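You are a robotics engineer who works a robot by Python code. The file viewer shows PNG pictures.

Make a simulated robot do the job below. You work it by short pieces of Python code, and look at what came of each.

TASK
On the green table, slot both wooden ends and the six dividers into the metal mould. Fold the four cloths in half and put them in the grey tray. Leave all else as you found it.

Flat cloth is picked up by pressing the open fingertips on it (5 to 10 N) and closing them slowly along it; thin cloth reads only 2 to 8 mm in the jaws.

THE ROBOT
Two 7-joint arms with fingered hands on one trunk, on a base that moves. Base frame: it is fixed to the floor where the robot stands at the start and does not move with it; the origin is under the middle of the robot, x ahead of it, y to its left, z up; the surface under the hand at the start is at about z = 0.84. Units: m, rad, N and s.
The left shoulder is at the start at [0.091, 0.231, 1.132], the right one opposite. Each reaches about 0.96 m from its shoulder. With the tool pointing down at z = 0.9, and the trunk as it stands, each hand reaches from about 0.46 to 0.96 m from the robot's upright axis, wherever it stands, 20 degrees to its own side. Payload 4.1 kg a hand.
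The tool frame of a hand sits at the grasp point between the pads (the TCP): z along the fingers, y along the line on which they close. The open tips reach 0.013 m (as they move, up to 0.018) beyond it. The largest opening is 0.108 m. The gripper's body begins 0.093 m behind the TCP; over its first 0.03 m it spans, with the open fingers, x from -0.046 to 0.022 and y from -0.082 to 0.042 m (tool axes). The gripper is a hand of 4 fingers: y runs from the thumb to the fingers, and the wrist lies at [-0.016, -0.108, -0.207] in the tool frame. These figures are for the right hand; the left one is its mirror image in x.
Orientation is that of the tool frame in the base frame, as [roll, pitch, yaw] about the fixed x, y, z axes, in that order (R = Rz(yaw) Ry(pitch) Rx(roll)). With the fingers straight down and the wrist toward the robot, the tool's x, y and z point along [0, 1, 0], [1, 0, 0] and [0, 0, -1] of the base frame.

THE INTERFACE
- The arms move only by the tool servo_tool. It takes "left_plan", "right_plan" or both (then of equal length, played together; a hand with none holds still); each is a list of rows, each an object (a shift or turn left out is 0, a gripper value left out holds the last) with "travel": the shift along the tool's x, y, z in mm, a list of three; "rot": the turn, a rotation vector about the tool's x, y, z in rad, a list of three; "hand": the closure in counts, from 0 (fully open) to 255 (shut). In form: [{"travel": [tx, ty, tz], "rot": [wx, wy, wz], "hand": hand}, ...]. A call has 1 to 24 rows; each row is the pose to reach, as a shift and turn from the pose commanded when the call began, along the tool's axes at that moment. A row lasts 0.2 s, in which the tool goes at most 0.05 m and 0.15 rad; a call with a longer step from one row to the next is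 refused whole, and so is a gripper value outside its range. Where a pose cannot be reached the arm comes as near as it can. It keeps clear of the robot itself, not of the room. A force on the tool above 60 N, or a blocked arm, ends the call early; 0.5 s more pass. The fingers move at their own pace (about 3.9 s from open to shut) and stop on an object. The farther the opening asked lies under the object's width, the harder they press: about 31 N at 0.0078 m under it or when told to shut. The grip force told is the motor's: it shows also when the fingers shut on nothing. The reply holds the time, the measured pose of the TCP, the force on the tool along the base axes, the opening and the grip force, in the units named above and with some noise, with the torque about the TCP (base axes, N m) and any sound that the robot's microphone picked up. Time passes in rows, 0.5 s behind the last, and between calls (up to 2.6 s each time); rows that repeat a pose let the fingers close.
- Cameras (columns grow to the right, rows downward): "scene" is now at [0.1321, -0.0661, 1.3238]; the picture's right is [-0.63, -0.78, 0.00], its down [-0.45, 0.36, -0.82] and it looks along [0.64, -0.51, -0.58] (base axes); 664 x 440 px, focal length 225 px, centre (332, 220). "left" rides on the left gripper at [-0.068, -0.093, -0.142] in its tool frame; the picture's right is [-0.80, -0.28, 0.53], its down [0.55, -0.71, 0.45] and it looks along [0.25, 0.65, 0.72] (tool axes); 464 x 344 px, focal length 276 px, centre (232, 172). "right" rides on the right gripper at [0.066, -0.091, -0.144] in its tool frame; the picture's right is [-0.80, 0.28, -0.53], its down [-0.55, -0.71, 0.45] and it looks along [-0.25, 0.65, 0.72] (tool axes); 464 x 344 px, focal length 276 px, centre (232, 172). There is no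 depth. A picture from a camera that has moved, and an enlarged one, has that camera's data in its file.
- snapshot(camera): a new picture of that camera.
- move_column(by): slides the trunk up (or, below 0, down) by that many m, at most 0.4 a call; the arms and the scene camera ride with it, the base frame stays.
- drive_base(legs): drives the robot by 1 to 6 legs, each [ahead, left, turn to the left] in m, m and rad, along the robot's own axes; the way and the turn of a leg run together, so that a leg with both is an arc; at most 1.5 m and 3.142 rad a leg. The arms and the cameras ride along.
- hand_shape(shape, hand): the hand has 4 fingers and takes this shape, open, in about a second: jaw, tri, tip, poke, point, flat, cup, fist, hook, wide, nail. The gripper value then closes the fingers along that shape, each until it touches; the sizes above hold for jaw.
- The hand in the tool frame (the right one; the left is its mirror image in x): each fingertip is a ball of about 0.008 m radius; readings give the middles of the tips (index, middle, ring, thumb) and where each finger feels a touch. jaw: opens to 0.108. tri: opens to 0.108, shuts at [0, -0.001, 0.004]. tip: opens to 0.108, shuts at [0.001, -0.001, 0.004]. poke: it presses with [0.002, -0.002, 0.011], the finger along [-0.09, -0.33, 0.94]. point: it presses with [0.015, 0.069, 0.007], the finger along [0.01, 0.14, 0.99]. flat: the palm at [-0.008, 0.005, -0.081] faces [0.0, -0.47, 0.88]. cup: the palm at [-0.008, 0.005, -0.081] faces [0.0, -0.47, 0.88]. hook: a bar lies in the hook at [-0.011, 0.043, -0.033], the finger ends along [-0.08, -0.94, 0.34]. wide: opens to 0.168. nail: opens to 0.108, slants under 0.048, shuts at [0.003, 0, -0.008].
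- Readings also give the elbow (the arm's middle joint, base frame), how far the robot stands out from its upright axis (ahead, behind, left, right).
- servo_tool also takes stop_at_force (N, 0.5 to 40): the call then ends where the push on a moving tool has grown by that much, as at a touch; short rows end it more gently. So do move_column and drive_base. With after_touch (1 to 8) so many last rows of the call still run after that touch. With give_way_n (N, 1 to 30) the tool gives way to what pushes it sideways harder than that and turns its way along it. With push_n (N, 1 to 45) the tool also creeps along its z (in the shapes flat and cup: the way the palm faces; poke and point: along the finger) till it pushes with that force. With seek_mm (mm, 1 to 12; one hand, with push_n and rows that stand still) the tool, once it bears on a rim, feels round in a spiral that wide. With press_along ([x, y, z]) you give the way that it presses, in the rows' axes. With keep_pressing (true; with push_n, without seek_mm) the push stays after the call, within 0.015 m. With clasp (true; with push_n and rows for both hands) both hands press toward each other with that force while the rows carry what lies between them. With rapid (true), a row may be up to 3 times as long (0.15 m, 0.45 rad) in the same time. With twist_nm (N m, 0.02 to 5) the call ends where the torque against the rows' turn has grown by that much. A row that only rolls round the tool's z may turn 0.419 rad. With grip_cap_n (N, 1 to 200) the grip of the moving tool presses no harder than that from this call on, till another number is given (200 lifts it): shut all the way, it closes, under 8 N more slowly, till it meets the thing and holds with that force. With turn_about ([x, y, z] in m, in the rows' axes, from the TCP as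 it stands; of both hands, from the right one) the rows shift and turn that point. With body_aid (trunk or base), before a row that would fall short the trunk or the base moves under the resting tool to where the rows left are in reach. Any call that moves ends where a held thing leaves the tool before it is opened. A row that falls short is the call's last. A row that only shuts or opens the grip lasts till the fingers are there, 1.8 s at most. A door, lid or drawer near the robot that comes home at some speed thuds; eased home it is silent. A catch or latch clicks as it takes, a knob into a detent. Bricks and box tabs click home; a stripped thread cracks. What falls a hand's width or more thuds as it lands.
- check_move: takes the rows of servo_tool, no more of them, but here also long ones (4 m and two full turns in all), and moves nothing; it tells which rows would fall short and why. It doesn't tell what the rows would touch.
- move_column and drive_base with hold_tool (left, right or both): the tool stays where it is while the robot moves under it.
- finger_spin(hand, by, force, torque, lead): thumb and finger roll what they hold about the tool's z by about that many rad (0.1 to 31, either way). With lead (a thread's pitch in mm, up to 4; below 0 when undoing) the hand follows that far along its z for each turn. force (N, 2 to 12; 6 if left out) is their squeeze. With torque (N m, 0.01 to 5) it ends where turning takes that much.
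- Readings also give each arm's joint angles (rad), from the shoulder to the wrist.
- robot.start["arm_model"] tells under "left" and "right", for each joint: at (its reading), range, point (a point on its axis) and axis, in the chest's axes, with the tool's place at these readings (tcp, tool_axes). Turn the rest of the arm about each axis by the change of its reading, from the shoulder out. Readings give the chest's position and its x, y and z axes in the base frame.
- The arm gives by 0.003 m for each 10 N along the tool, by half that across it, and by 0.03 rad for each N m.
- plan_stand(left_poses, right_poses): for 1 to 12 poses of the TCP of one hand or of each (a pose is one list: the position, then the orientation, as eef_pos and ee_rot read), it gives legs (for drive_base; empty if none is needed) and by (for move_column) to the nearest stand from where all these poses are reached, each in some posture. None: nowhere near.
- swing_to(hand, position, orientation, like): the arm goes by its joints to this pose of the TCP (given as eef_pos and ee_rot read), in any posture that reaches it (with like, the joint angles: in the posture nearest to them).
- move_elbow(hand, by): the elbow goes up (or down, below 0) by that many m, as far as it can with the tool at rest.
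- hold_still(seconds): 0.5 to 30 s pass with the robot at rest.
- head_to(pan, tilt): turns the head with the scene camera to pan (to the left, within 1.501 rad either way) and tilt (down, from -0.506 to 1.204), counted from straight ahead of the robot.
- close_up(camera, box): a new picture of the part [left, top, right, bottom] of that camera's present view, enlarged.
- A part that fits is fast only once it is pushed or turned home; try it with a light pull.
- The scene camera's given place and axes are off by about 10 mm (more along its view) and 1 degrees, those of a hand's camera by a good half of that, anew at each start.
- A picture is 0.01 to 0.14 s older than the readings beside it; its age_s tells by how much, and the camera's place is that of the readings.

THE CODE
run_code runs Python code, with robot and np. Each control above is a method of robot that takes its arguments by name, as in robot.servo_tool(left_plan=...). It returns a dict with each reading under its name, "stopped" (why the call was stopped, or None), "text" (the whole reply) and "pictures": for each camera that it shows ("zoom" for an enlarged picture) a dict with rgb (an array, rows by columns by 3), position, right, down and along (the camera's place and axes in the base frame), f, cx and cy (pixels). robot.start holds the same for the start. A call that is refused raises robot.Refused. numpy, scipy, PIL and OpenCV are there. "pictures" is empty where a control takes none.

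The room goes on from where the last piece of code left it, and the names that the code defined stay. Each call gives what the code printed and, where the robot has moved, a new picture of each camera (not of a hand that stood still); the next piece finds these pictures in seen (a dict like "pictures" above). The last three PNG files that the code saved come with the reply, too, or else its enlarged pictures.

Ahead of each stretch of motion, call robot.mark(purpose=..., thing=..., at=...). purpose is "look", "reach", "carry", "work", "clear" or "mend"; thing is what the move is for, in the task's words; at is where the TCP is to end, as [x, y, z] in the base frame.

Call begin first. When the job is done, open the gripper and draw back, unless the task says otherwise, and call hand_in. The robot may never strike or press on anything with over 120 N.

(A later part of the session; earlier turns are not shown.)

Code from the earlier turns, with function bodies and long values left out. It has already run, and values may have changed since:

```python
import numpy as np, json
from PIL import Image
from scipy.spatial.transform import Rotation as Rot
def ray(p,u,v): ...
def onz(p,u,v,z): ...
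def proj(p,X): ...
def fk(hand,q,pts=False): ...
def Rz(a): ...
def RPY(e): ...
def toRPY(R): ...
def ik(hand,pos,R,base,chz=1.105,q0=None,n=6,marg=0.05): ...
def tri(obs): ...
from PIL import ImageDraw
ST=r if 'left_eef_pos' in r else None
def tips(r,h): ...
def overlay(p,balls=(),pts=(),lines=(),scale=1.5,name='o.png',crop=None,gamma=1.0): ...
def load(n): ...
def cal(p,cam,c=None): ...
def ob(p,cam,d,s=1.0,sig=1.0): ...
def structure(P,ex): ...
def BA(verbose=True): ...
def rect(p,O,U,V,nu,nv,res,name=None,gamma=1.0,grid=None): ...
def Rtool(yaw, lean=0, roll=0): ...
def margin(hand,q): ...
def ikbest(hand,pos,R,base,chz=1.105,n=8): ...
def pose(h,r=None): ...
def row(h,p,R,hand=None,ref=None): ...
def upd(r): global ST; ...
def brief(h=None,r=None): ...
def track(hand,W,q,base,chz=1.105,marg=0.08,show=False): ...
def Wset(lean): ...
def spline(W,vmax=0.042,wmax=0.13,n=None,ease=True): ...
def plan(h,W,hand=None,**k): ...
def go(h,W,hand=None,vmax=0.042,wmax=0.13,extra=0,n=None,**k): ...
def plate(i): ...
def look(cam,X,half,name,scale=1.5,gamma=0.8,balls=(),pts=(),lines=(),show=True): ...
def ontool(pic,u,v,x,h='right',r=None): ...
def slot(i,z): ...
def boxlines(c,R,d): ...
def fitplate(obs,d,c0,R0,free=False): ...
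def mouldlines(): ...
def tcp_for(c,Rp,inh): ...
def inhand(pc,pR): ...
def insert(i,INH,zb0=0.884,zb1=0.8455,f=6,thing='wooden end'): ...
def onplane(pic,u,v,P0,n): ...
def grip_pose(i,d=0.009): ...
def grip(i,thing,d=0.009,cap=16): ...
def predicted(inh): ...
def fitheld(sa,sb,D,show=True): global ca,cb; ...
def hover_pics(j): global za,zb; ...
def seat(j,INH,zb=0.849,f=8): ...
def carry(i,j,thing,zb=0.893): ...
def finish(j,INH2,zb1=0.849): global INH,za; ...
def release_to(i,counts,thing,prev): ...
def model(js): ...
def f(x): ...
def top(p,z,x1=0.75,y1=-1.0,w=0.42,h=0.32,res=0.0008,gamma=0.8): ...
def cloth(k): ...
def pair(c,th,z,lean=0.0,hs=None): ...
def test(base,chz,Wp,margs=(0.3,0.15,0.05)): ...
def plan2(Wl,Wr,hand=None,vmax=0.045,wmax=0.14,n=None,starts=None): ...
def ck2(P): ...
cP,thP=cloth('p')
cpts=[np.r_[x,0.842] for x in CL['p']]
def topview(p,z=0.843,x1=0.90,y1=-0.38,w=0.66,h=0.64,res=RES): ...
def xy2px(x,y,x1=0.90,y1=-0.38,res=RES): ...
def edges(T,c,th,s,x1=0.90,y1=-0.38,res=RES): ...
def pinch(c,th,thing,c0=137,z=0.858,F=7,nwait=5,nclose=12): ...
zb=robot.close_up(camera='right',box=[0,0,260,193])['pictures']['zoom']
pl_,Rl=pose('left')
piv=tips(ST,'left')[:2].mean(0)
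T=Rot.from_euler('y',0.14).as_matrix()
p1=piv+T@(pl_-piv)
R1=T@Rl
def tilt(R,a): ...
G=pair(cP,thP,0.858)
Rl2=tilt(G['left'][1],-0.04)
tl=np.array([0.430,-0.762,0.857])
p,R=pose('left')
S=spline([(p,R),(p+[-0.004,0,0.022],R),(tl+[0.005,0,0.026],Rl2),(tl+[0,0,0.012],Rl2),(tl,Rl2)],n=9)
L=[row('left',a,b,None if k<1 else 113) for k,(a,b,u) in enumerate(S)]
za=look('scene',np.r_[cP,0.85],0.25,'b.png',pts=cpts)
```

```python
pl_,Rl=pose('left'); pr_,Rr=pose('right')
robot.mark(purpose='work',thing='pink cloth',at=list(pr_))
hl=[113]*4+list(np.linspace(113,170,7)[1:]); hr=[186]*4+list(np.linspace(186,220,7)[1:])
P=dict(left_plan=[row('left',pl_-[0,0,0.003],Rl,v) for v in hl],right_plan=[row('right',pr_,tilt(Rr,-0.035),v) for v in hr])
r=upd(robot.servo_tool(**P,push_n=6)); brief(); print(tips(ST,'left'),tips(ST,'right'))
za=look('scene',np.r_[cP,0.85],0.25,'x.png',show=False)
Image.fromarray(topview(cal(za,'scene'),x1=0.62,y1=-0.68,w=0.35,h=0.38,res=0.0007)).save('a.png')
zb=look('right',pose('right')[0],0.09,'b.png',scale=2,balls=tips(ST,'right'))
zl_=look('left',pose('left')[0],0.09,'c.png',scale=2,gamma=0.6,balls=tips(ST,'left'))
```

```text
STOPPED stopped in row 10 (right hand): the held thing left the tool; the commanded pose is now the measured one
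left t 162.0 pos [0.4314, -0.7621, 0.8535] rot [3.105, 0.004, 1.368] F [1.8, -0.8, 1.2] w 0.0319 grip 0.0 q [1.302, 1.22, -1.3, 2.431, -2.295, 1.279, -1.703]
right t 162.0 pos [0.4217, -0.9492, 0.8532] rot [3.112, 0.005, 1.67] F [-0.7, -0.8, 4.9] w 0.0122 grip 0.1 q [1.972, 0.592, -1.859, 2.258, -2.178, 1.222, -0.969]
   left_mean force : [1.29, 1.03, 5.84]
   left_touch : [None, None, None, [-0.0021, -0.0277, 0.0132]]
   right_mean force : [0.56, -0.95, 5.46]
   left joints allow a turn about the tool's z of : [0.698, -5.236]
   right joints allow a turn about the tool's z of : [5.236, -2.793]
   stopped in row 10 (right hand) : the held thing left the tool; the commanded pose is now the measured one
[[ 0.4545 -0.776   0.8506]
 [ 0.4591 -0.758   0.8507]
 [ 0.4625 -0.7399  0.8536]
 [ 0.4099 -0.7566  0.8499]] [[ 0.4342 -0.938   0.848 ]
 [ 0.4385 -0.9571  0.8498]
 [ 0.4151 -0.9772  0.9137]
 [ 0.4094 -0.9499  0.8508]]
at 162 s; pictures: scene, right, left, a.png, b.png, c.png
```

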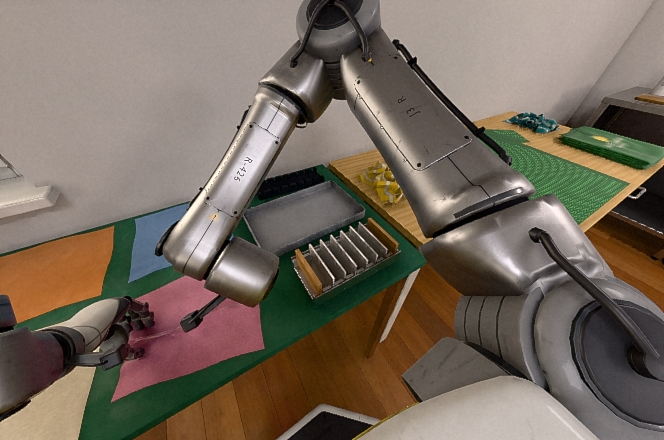

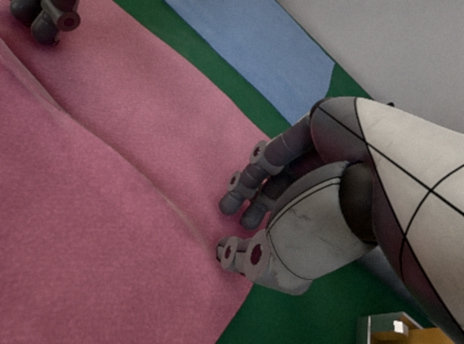

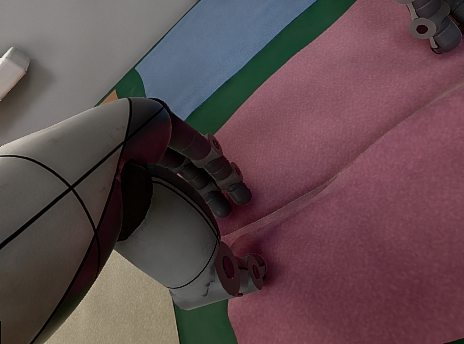

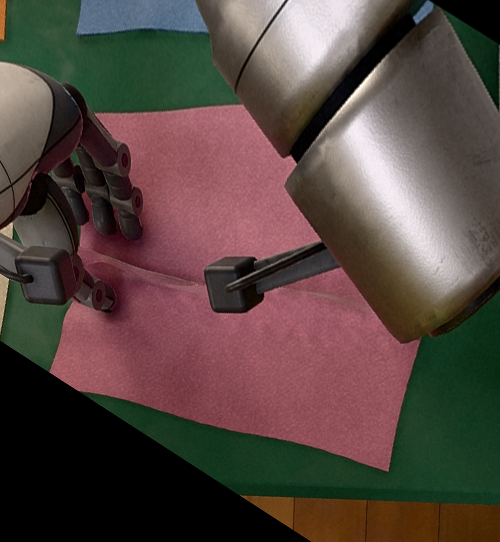

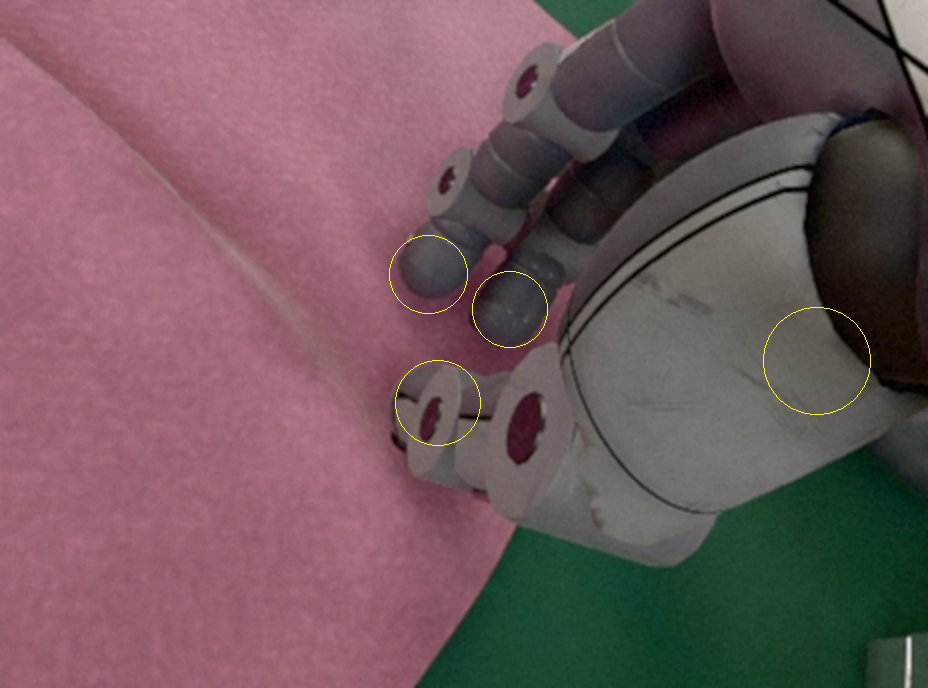

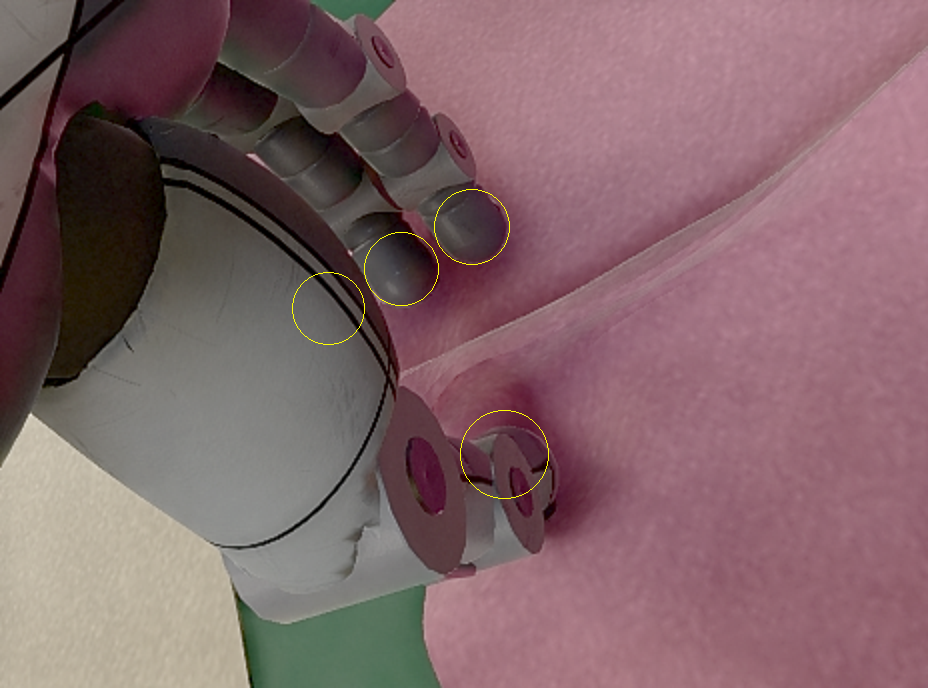

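```python
def maps(x1=0.62,y1=-0.68,w=0.35,h=0.38,res=0.0007,z=0.843,name='a.png',cams=('scene','left','right'),step=0.05):
    ims=[]
    for cam in cams:
        if cam=='scene': p=look('scene',[x1-h/2,y1-w/2,z],max(w,h)*0.7,'x',show=False)
        else: p=robot.snapshot(camera=cam)['pictures'][cam]
        a=topview(cal(p,cam),z,x1,y1,w,h,res)
        if cam=='left': a=(255*(a/255.)**0.7).astype(np.uint8)
        im=Image.fromarray(a); d=ImageDraw.Draw(im)
        for x in np.arange(np.ceil((x1-h)/step)*step,x1,step):
            for y in np.arange(np.ceil((y1-w)/step)*step,y1,step):
                u,v=(y1-y)/res,(x1-x)/res; d.line([u-3,v,u+3,v],fill=(255,255,0)); d.line([u,v-3,u,v+3],fill=(255,255,0))
            d.text((0,(x1-x)/res-5),f'{x:.2f}',fill=(255,255,255))
        for y in np.arange(np.ceil((y1-w)/step)*step,y1,step): d.text(((y1-y)/res-14,0),f'{y:.2f}',fill=(255,255,255))
        ims.append(np.array(im))
    Image.fromarray(np.hstack(ims)).save(name)
maps()
```

```text
at 162 s; pictures: a.png
```

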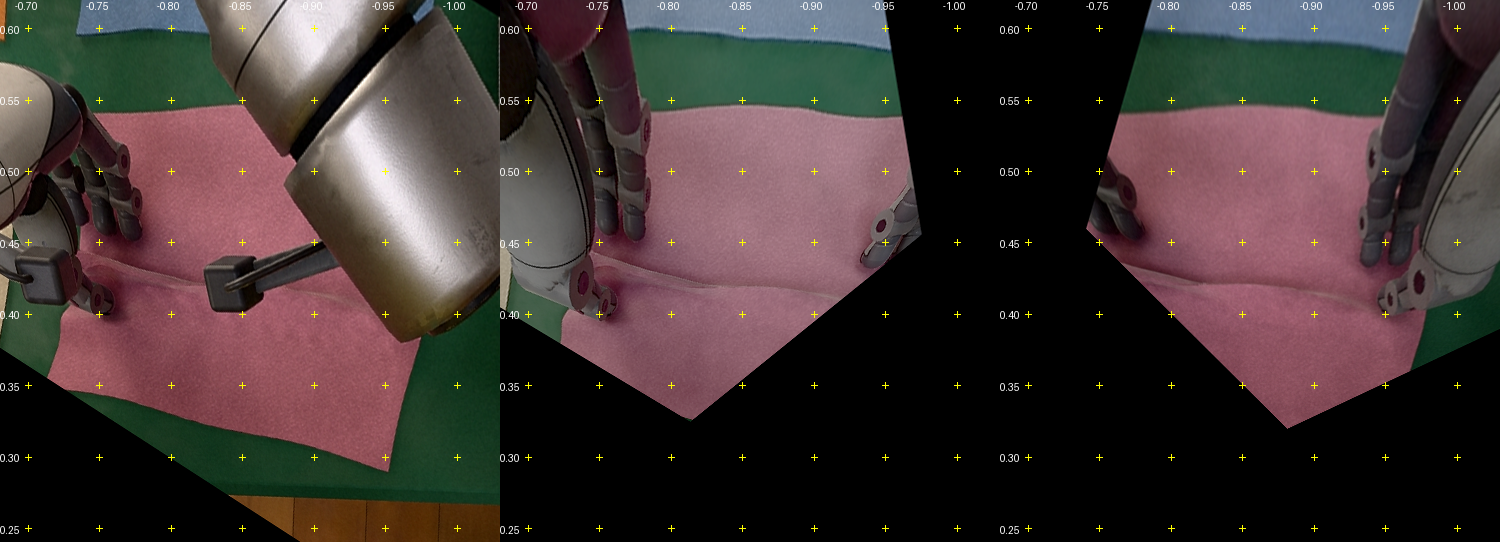

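```python
pr_,Rr=pose('right')
tr=np.array([0.415,-0.940,0.858]); Rr2=tilt(pair(cP,-0.09,0.85)['right'][1],-0.015)
robot.mark(purpose='mend',thing='pink cloth',at=list(tr))
S=[(pr_+[0,0,0.006],Rr,220),(pr_+[0,0,0.012],Rr,137),((pr_+tr)/2+[0,0,0.011],Rr2,137),(tr+[0,0,0.008],Rr2,137),(tr+[0,0,0.006],Rr2,137),(tr+[0,0,0.003],Rr2,137),(tr,Rr2,137)]
r=upd(robot.servo_tool(right_plan=[row('right',a,b,v) for a,b,v in S])); brief('right')
pl_,Rl=pose('left')
robot.mark(purpose='work',thing='pink cloth',at=list(pl_))
hl=[175]*2+list(np.linspace(175,255,9)[1:])+[255]*2
r=upd(robot.servo_tool(left_plan=[row('left',pl_,tilt(Rl,0.035),v) for v in hl],push_n=6)); brief(); print(tips(ST,'left'))
maps()
zl_=look('left',pose('left')[0],0.09,'c.png',scale=2,gamma=0.6)
```

```text
right t 164.3 pos [0.4146, -0.9396, 0.8555] rot [3.126, 0.0, 1.634] F [-0.2, -1.2, 1.5] w 0.0473 grip 0.0 q [1.974, 0.564, -1.833, 2.246, -2.131, 1.248, -0.941]
   left_touch : [None, None, None, [-0.0012, -0.0297, 0.0129]]
   right joints allow a turn about the tool's z of : [5.236, -2.793]
left t 169.1 pos [0.43, -0.7625, 0.8524] rot [3.138, 0.009, 1.367] F [-2.5, -3.6, 7.7] w 0.0049 grip 31.1 q [1.306, 1.218, -1.302, 2.41, -2.253, 1.267, -1.726]
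right t 169.1 pos [0.4147, -0.9401, 0.8558] rot [3.126, 0.0, 1.634] F [-0.5, -0.2, 0.0] w 0.0473 grip 0.0 q [1.974, 0.565, -1.834, 2.246, -2.131, 1.246, -0.942]
   left_mean force : [1.9, 0.29, 5.8]
   left_touch : [[-0.0082, 0.0122, 0.0141], None, None, None]
   right_mean force : [-0.32, -0.84, 0.76]
   left joints allow a turn about the tool's z of : [0.698, -5.236]
[[ 0.4384 -0.7777  0.8482]
 [ 0.4403 -0.7542  0.8489]
 [ 0.441  -0.7372  0.852 ]
 [ 0.4309 -0.766   0.8539]]
at 169 s; pictures: scene, right, left, a.png, c.png
```

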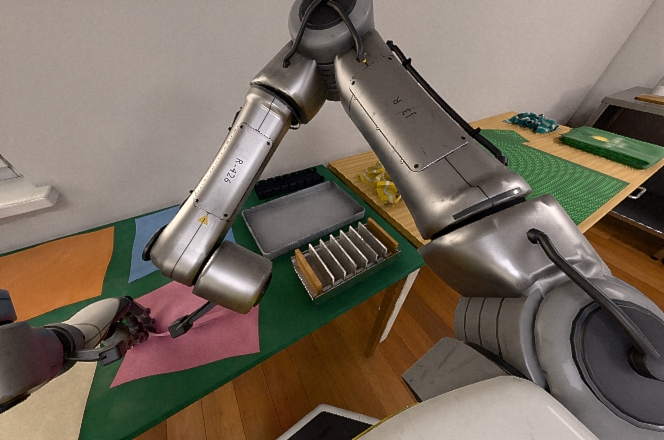

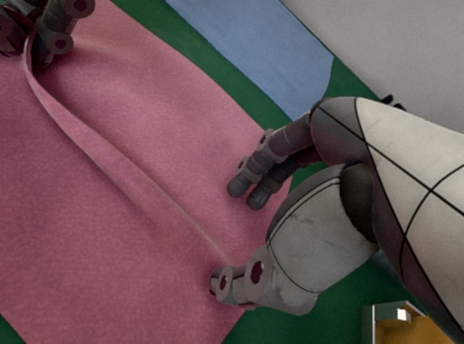

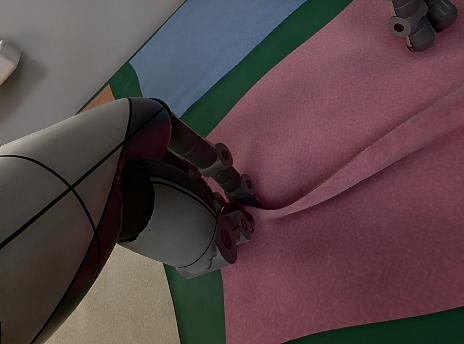

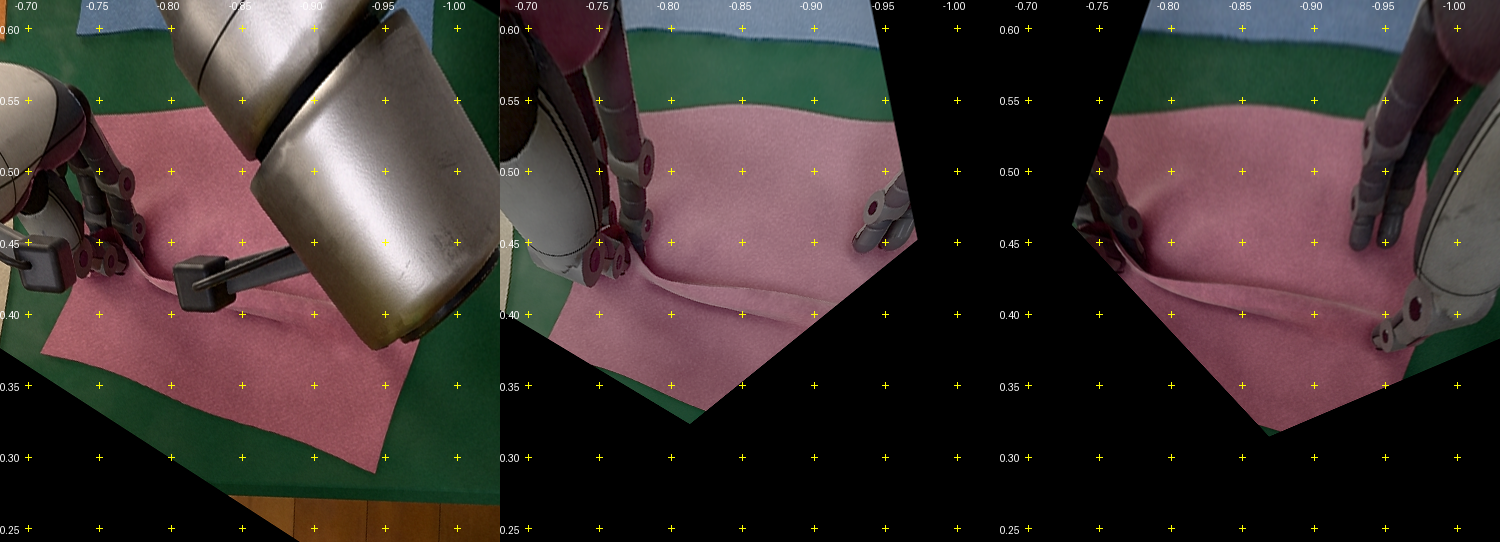

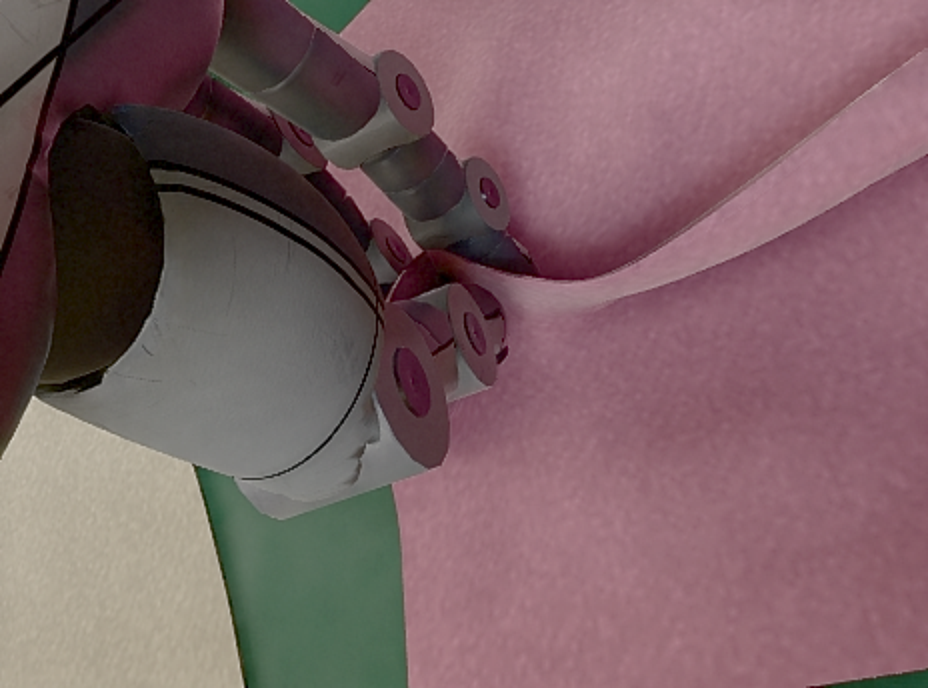

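```python
pr_,Rr=pose('right')
Rr3=tilt(Rr,-0.025); d=Rr3[:,1]*[1,1,0]
robot.mark(purpose='work',thing='pink cloth',at=list(pr_+d*0.022))
s=np.r_[[0]*3,np.linspace(0,1,11)[1:],1,1]
rows=[row('right',pr_-[0,0,0.002]+d*0.022*x,Rr3,137+118*x) for x in s]
r=upd(robot.servo_tool(right_plan=rows,push_n=6)); brief(); print(tips(ST,'right'))
maps()
zb=look('right',pose('right')[0],0.09,'b.png',scale=2)
```

```text
left t 172.8 pos [0.429, -0.7634, 0.8533] rot [3.136, 0.01, 1.363] F [-3.6, -2.8, 8.3] w 0.0017 grip 31.3 q [1.306, 1.22, -1.3, 2.41, -2.253, 1.264, -1.728]
right t 172.8 pos [0.438, -0.9389, 0.8538] rot [3.098, 0.002, 1.634] F [1.5, -0.7, 5.9] w 0.0075 grip 20.2 q [1.965, 0.572, -1.85, 2.196, -2.161, 1.227, -0.979]
   left_mean force : [-3.69, -2.74, 8.26]
   left_touch : [[-0.0054, 0.0134, 0.0132], None, None, None]
   right_mean force : [0.11, -0.49, 4.37]
   right joints allow a turn about the tool's z of : [5.236, -2.793]
[[ 0.4395 -0.9288  0.8496]
 [ 0.4424 -0.9482  0.8493]
 [ 0.4292 -0.9672  0.9121]
 [ 0.4148 -0.9411  0.8491]]
at 173 s; pictures: scene, right, a.png, b.png
```

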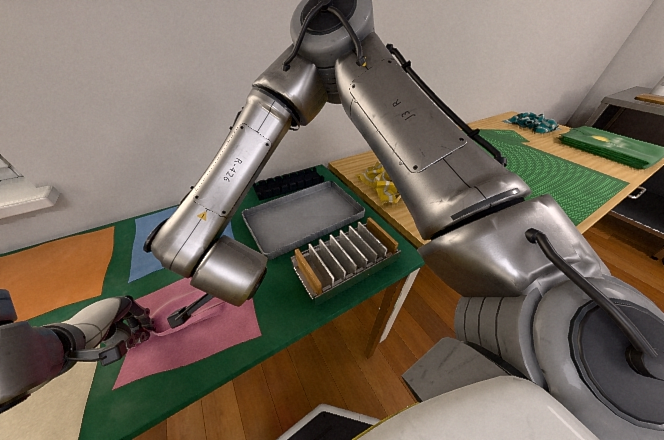

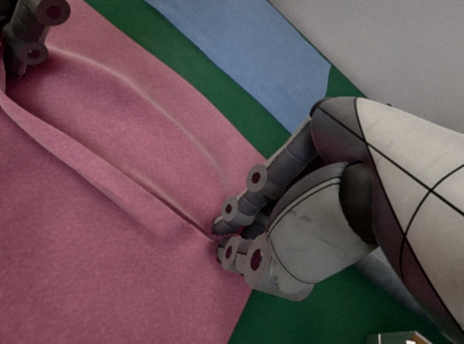

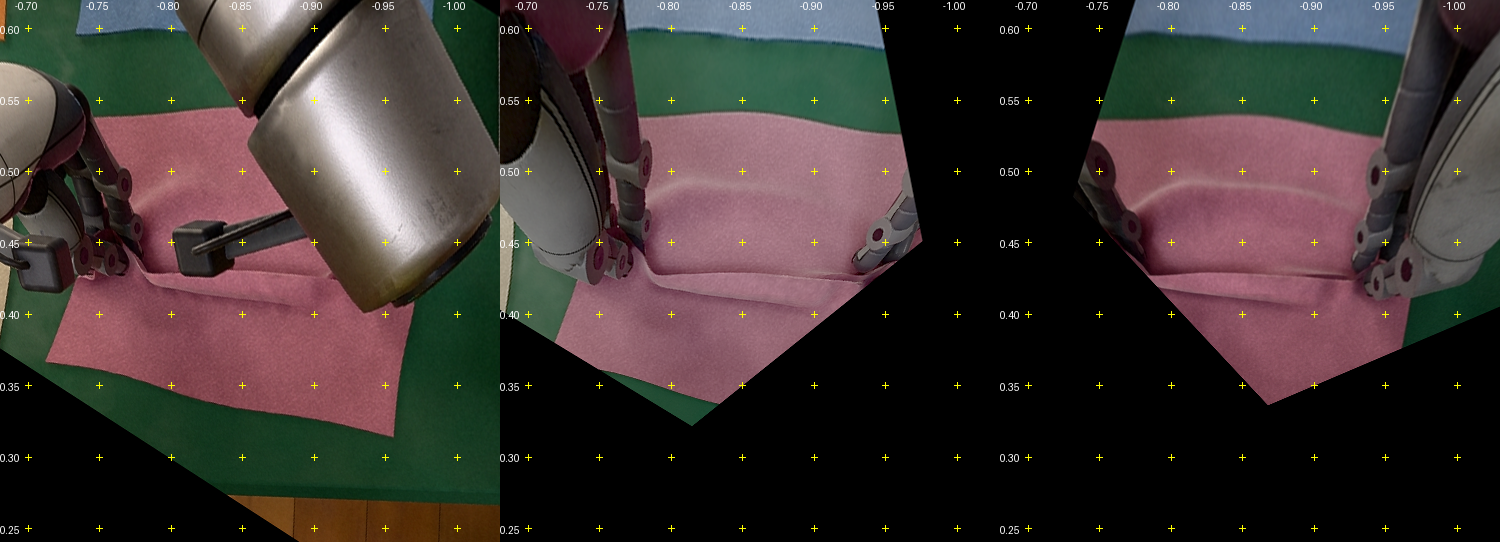

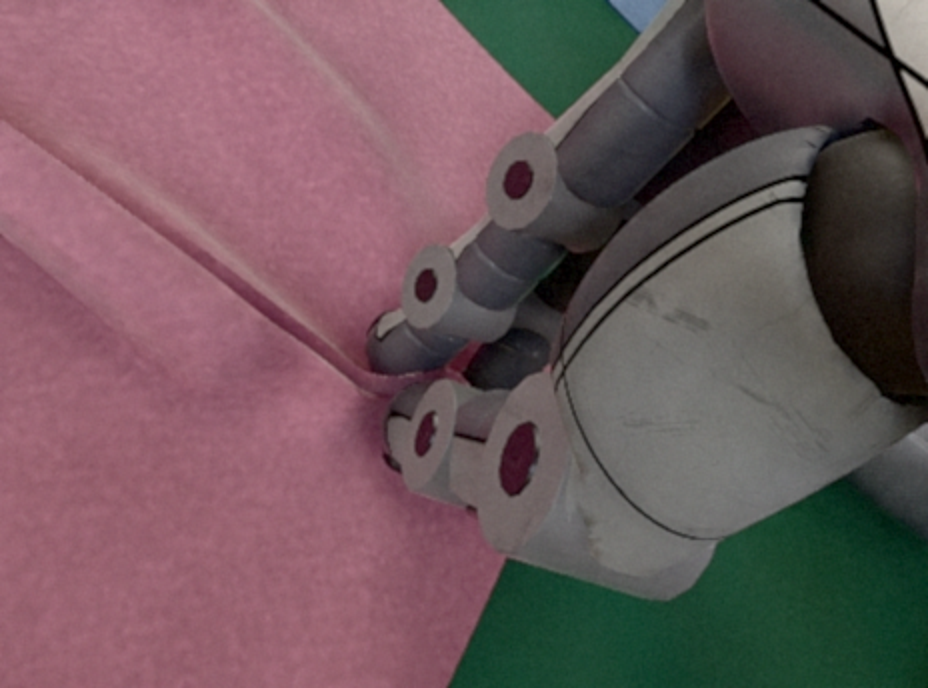

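```python
def both(dl,dr=None,hand=None):
    dr=dl if dr is None else dr
    out={}
    for h,D in(('left',dl),('right',dr)):
        p,R=pose(h); out[h+'_plan']=[row(h,p+np.array(d),R,hand) for d in D]
    return out
robot.mark(purpose='work',thing='pink cloth',at=list(pose('right')[0]+[0,0,0.15]))
zs=[0.002,0.004,0.007,0.012,0.02,0.032,0.048,0.066,0.086,0.106,0.126,0.142,0.152]
P=both([[0.003*z/0.15,0.003*z/0.15,z] for z in zs],[[-0.003*z/0.15,-0.003*z/0.15,z] for z in zs],255)
r=upd(robot.servo_tool(**P)); brief(); print(ST['left_fingertips'],ST['right_fingertips'])
za=look('scene',[0.43,-0.85,0.93],0.22,'a.png')
```

```text
left t 176.3 pos [0.4338, -0.7607, 1.0028] rot [3.14, 0.004, 1.368] F [1.6, 0.4, -0.9] w 0.0012 grip 31.5 q [1.567, 1.346, -1.134, 2.334, -1.798, 1.333, -1.923]
right t 176.3 pos [0.4341, -0.9422, 1.0037] rot [3.1, 0.002, 1.633] F [-0.3, 0.0, -0.1] w 0.0 grip 31.1 q [2.217, 0.81, -1.73, 2.182, -1.772, 1.18, -1.302]
   left joints allow a turn about the tool's z of : [0.698, -5.585]
   right joints allow a turn about the tool's z of : [6.283, -1.047]
[[-0.0084, 0.0129, 0.0055], [0.0091, 0.0061, 0.0024], [0.0269, 0.0032, 0.0], [-0.0031, 0.0025, -0.0008]] [[0.0092, -0.002, 0.0026], [-0.0092, -0.0029, 0.0017], [-0.0268, -0.0042, -0.0711], [-0.0003, -0.0143, 0.0014]]
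at 176 s; pictures: scene, right, left, a.png
```

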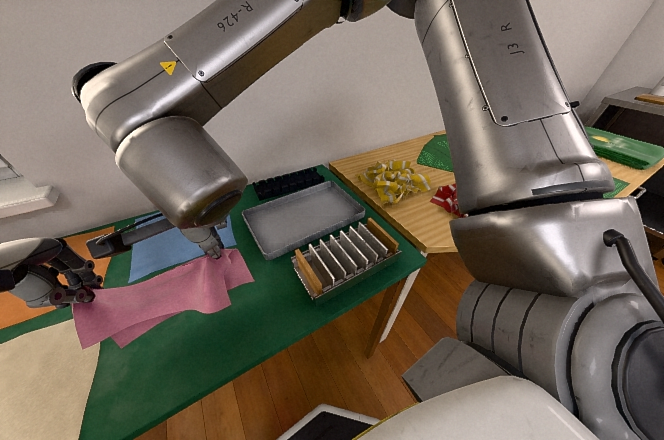

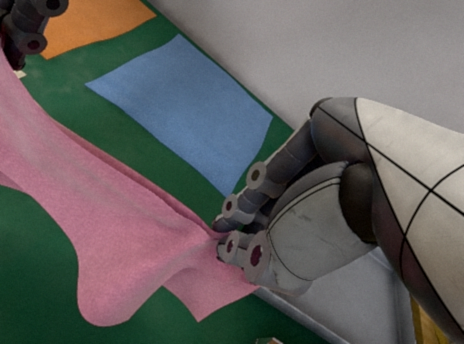

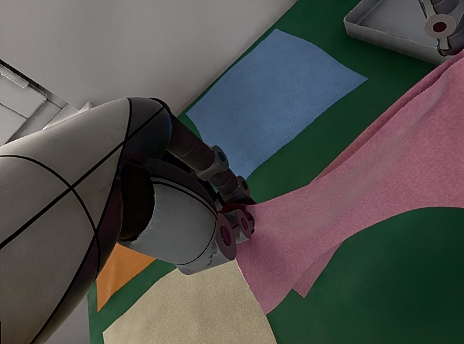

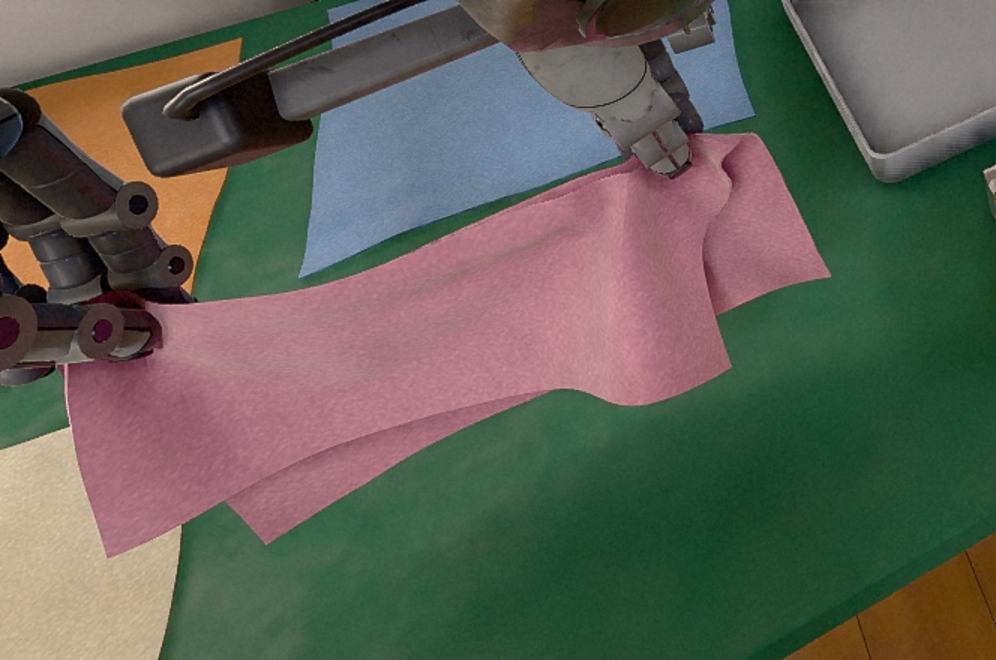

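```python
ca=cal(za,'scene'); cl=cal(robot.snapshot(camera='left')['pictures']['left'],'left'); cr=cal(robot.snapshot(camera='right')['pictures']['right'],'right')
print('NL',tri([(ca,107/1.5,557/1.5),(cl,262,316)]))
print('FL',tri([(ca,267/1.5,544/1.5),(cl,303,297)]))
print('NR',tri([(ca,731/1.5,370/1.5),(cr,198,322)]))
print('FR',tri([(ca,830/1.5,276/1.5),(cr,258,283)]))
print(tips(ST,'left'),tips(ST,'right'))
overlay(cl,name='b.png',scale=2,gamma=0.6); overlay(cr,name='c.png',scale=2,gamma=0.8)
```

```text
NL (array([ 0.4067, -0.7174,  0.9292]), [np.float64(0.0007), np.float64(0.0007)])
FL (array([ 0.4103, -0.7446,  0.8872]), [np.float64(0.0004), np.float64(0.0004)])
NR (array([ 0.3674, -0.9444,  0.9515]), [np.float64(0.0244), np.float64(0.0244)])
FR (array([ 0.4093, -0.9886,  0.9396]), [np.float64(0.032), np.float64(0.032)])
[[ 0.4447 -0.7715  0.9974]
 [ 0.4416 -0.753   1.0004]
 [ 0.4424 -0.735   1.0027]
 [ 0.4356 -0.7642  1.0036]] [[ 0.4316 -0.9331  1.001 ]
 [ 0.4319 -0.9516  1.0019]
 [ 0.4286 -0.9693  1.0746]
 [ 0.4199 -0.9434  1.0017]]
at 178 s; pictures: b.png, c.png
```

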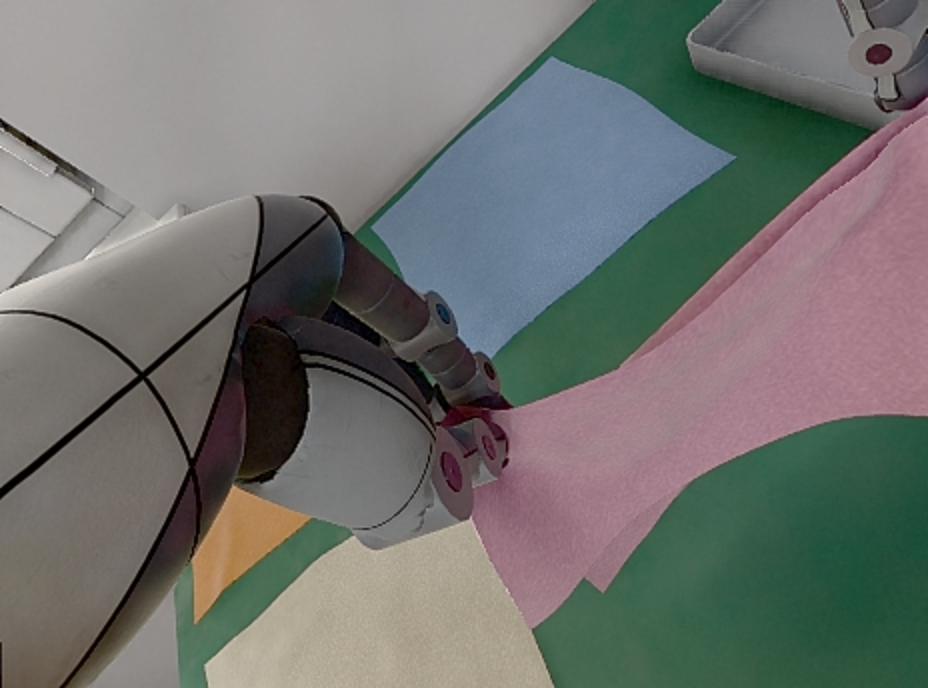

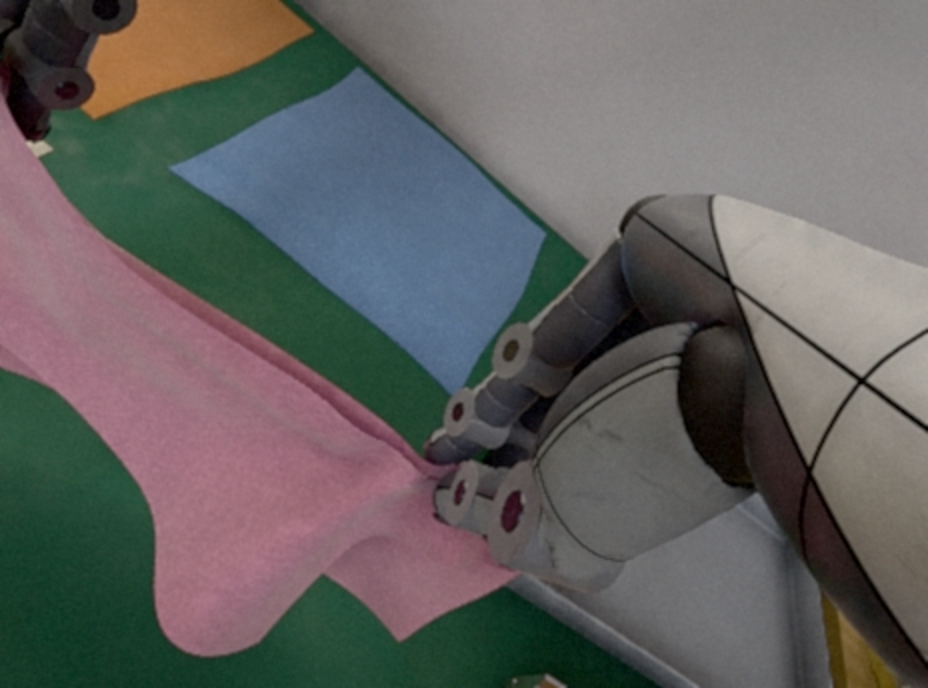

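```python
print('FR',tri([(ca,830/1.5,276/1.5),(cr,401/2,641/2)]))
zr_=robot.close_up(camera='right',box=[50,200,270,344])['pictures']['zoom']
c_=cal(zr_,'right'); o,d=ray(ca,731/1.5,370/1.5)
pts=[o+d*t for t in np.arange(0.42,0.56,0.01)]
overlay(c_,pts=pts,name='a.png',scale=2,gamma=0.8)
for X in pts: print(X,proj(c_,X)*2)
```

```text
FR (array([ 0.4043, -0.984 ,  0.8964]), [np.float64(0.0028), np.float64(0.0028)])
[ 0.3293 -0.9353  0.9716] [ 309.0334 1011.9057]
[ 0.3347 -0.9344  0.9632] [310.3793 940.2681]
[ 0.3402 -0.9335  0.9549] [311.5562 877.622 ]
[ 0.3456 -0.9326  0.9465] [312.5942 822.3744]
[ 0.351  -0.9316  0.9382] [313.5164 773.2878]
[ 0.3564 -0.9307  0.9298] [314.3412 729.386 ]
[ 0.3619 -0.9298  0.9215] [315.0832 689.8888]
[ 0.3673 -0.9289  0.9131] [315.7544 654.165 ]
[ 0.3727 -0.928   0.9048] [316.3644 621.6985]
[ 0.3782 -0.9271  0.8964] [316.9211 592.0632]
[ 0.3836 -0.9261  0.8881] [317.4314 564.9042]
[ 0.389  -0.9252  0.8797] [317.9007 539.9237]
[ 0.3944 -0.9243  0.8714] [318.3338 516.8696]
[ 0.3999 -0.9234  0.863 ] [318.7348 495.5273]
[ 0.4053 -0.9225  0.8547] [319.107  475.7131]
at 178 s; pictures: a.png
```

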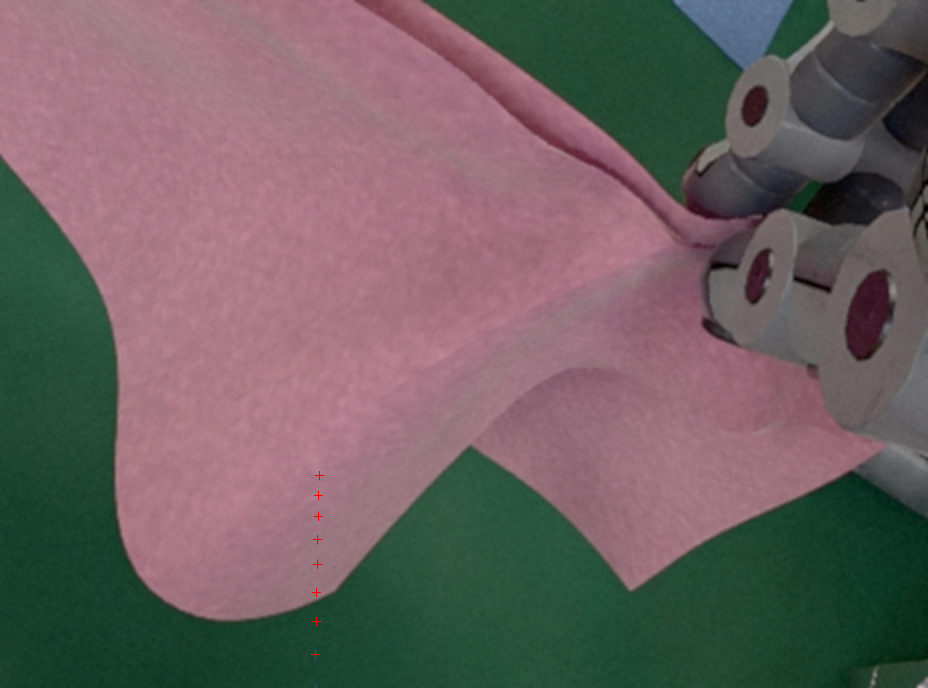

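```python
robot.mark(purpose='work',thing='pink cloth',at=list(pose('right')[0]+[0,-0.005,0]))
P=both([[0,0.0025,0],[0,0.005,0]],[[0,-0.0025,0],[0,-0.005,0]],255)
r=upd(robot.servo_tool(**P)); brief()
za=look('scene',[0.43,-0.85,0.93],0.22,'a.png')
```

```text
left t 179.0 pos [0.4344, -0.7568, 1.0025] rot [3.14, 0.007, 1.367] F [1.7, -3.0, -1.2] w 0.0009 grip 31.4 q [1.56, 1.361, -1.133, 2.334, -1.794, 1.321, -1.937]
right t 179.0 pos [0.4348, -0.9457, 1.0038] rot [3.1, 0.0, 1.632] F [-0.1, 3.9, 0.4] w 0.0 grip 31.2 q [2.213, 0.82, -1.731, 2.189, -1.775, 1.178, -1.304]
   left joints allow a turn about the tool's z of : [0.698, -5.585]
   right joints allow a turn about the tool's z of : [6.283, -1.047]
at 179 s; pictures: scene, right, left, a.png
```

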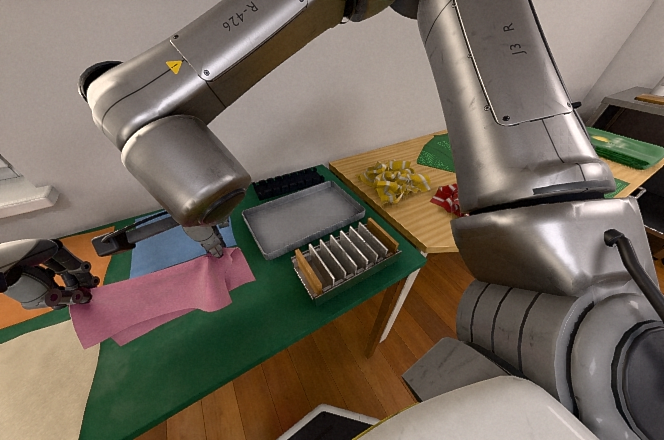

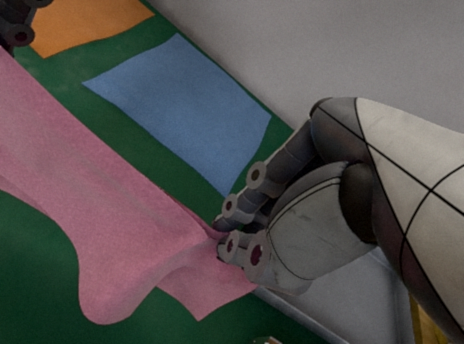

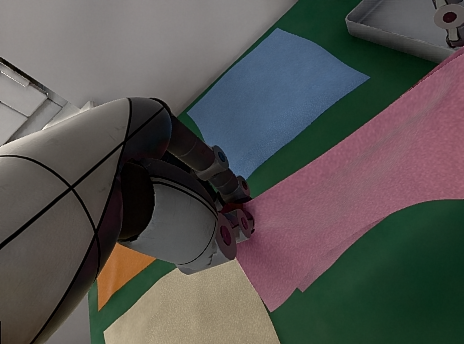

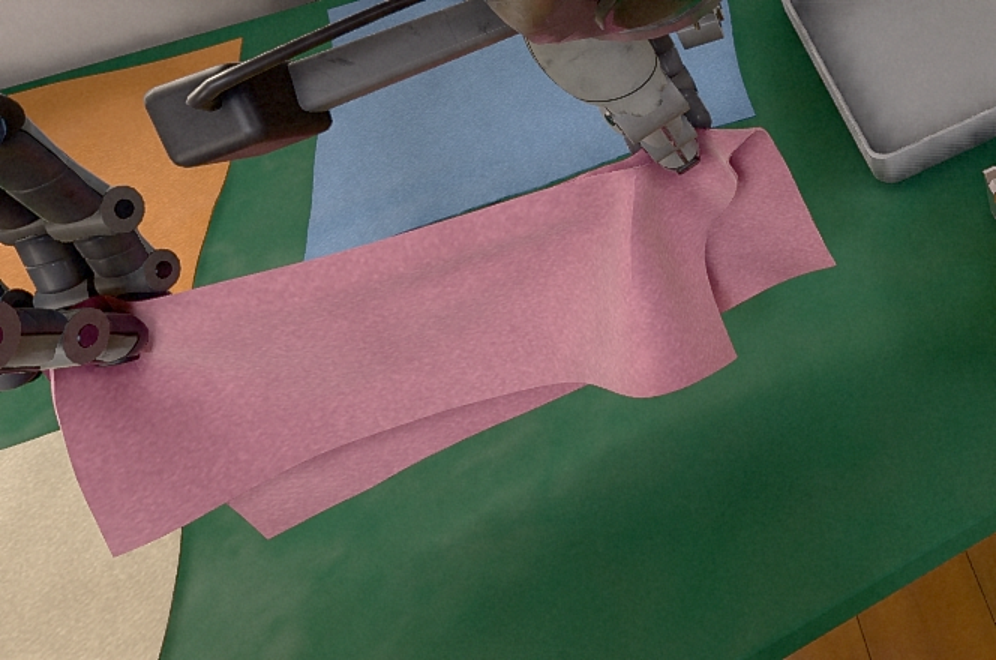

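```python
def rigid(mids,shrink=0.0):
    """mids: list of (mid xyz, extra yaw, lean) -> waypoints for both hands, keeping their relative pose"""
    pl_,Rl=pose('left'); pr_,Rr=pose('right'); m0=(pl_+pr_)/2; e=(pl_-pr_)/np.linalg.norm(pl_-pr_)
    Wl=[];Wr=[]
    for m,a,ln in mids:
        T=Rot.from_euler('y',-ln).as_matrix()@Rz(a)
        Wl.append((np.array(m)+T@(pl_-m0-e*shrink/2),T@Rl)); Wr.append((np.array(m)+T@(pr_-m0+e*shrink/2),T@Rr))
    return Wl,Wr
def plan_rigid(mids,vmax=0.035,shrink=0.0,hand=None,n=None):
    pl_,Rl=pose('left'); pr_,Rr=pose('right'); m0=(pl_+pr_)/2
    S=spline([(m0,np.eye(3))]+[(np.array(m,float),Rot.from_euler('y',-ln).as_matrix()@Rz(a)) for m,a,ln in mids],vmax=vmax,wmax=0.1,n=n)
    e=(pl_-pr_)/np.linalg.norm(pl_-pr_)
    return dict(left_plan=[row('left',m+T@(pl_-m0-e*shrink/2),T@Rl,hand) for m,T,u in S],right_plan=[row('right',m+T@(pr_-m0+e*shrink/2),T@Rr,hand) for m,T,u in S])
P=plan_rigid([([0.49,-0.89,1.03],0,0),([0.54,-1.04,1.035],0,0),([0.54,-1.16,1.02],0,0),([0.535,-1.182,0.985],0,0)],shrink=0.002)
if ck2(P):
    robot.mark(purpose='carry',thing='pink cloth',at=[0.625,-1.277,0.87])
    r=upd(robot.servo_tool(**P)); brief()
    za=look('scene',[0.55,-1.19,0.9],0.24,'a.png')
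```

```text
13 ['every row is in reach']
left t 182.9 pos [0.5342, -1.0891, 0.983] rot [3.142, 0.002, 1.366] F [1.1, -2.9, -0.2] w 0.0006 grip 31.1 q [1.794, 0.398, -1.283, 1.545, -1.962, 1.422, -1.777]
right t 182.9 pos [0.5344, -1.2788, 0.9849] rot [3.1, 0.0, 1.632] F [-0.9, 3.4, 0.9] w 0.0 grip 30.9 q [1.943, 1.658, -1.918, 1.983, -1.696, 0.815, -2.407]
   left joints allow a turn about the tool's z of : [0.873, -1.571]
   right joints allow a turn about the tool's z of : [5.76, -0.175]
at 183 s; pictures: scene, right, left, a.png
```

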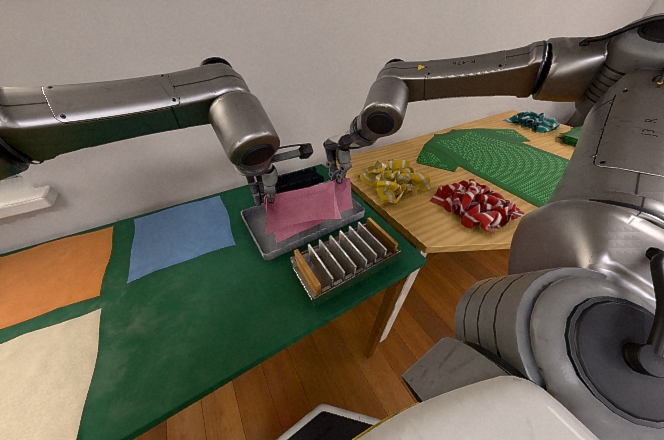

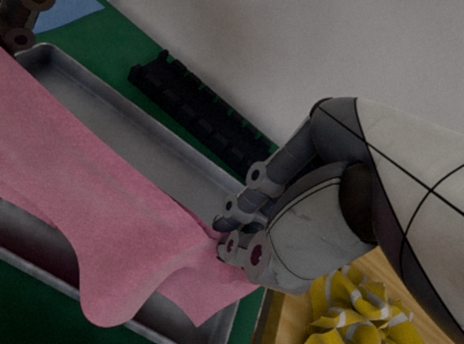

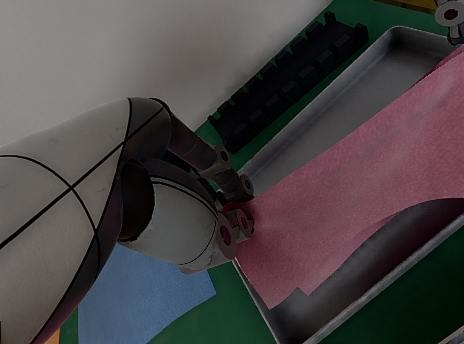

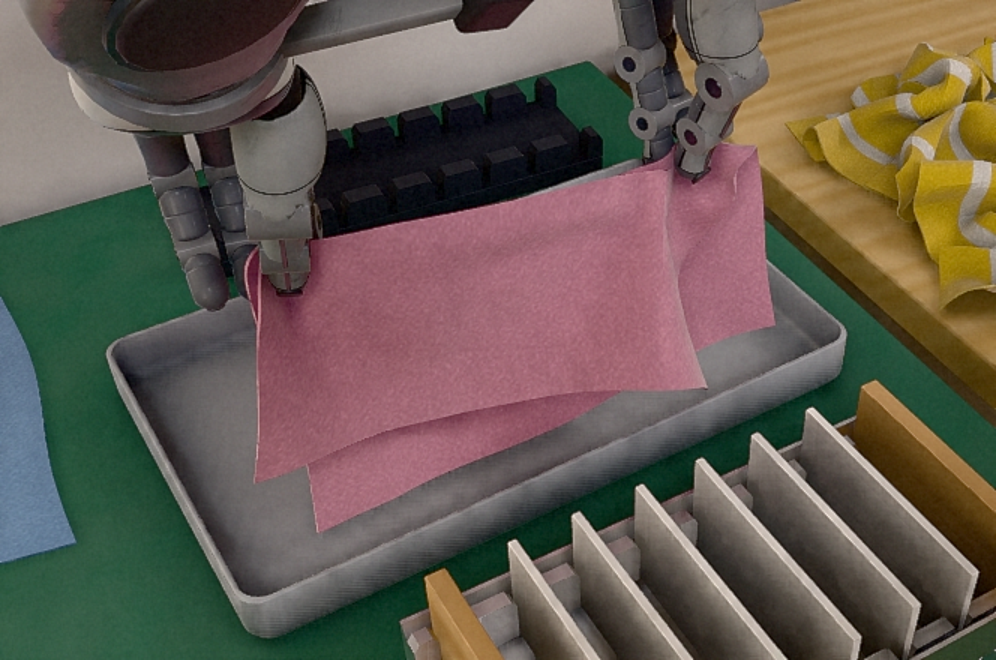

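```python
P=plan_rigid([([0.538,-1.184,0.958],0,0),([0.572,-1.184,0.928],0,0),([0.605,-1.184,0.896],0,0),([0.626,-1.184,0.870],0,0)],vmax=0.016,shrink=0.002)
if ck2(P):
    r=upd(robot.servo_tool(**P)); brief()
    za=look('scene',[0.57,-1.19,0.87],0.22,'b.png')
    maps(x1=0.72,y1=-1.0,w=0.39,h=0.28,res=0.0008,z=0.848)
```

```text
11 ['every row is in reach']
left t 187.4 pos [0.6259, -1.0879, 0.8688] rot [3.14, 0.003, 1.366] F [0.5, -0.9, -1.1] w 0.0006 grip 31.1 q [1.628, 0.309, -1.389, 1.264, -2.086, 1.192, -1.925]
right t 187.4 pos [0.6253, -1.2758, 0.8714] rot [3.1, 0.0, 1.634] F [-1.0, 0.1, 1.5] w 0.0 grip 31.2 q [1.73, 1.365, -1.99, 1.702, -1.817, 0.553, -2.299]
   left joints allow a turn about the tool's z of : [0.698, -1.222]
   right joints allow a turn about the tool's z of : [5.934, 0.0]
at 187 s; pictures: scene, right, left, b.png, a.png
```

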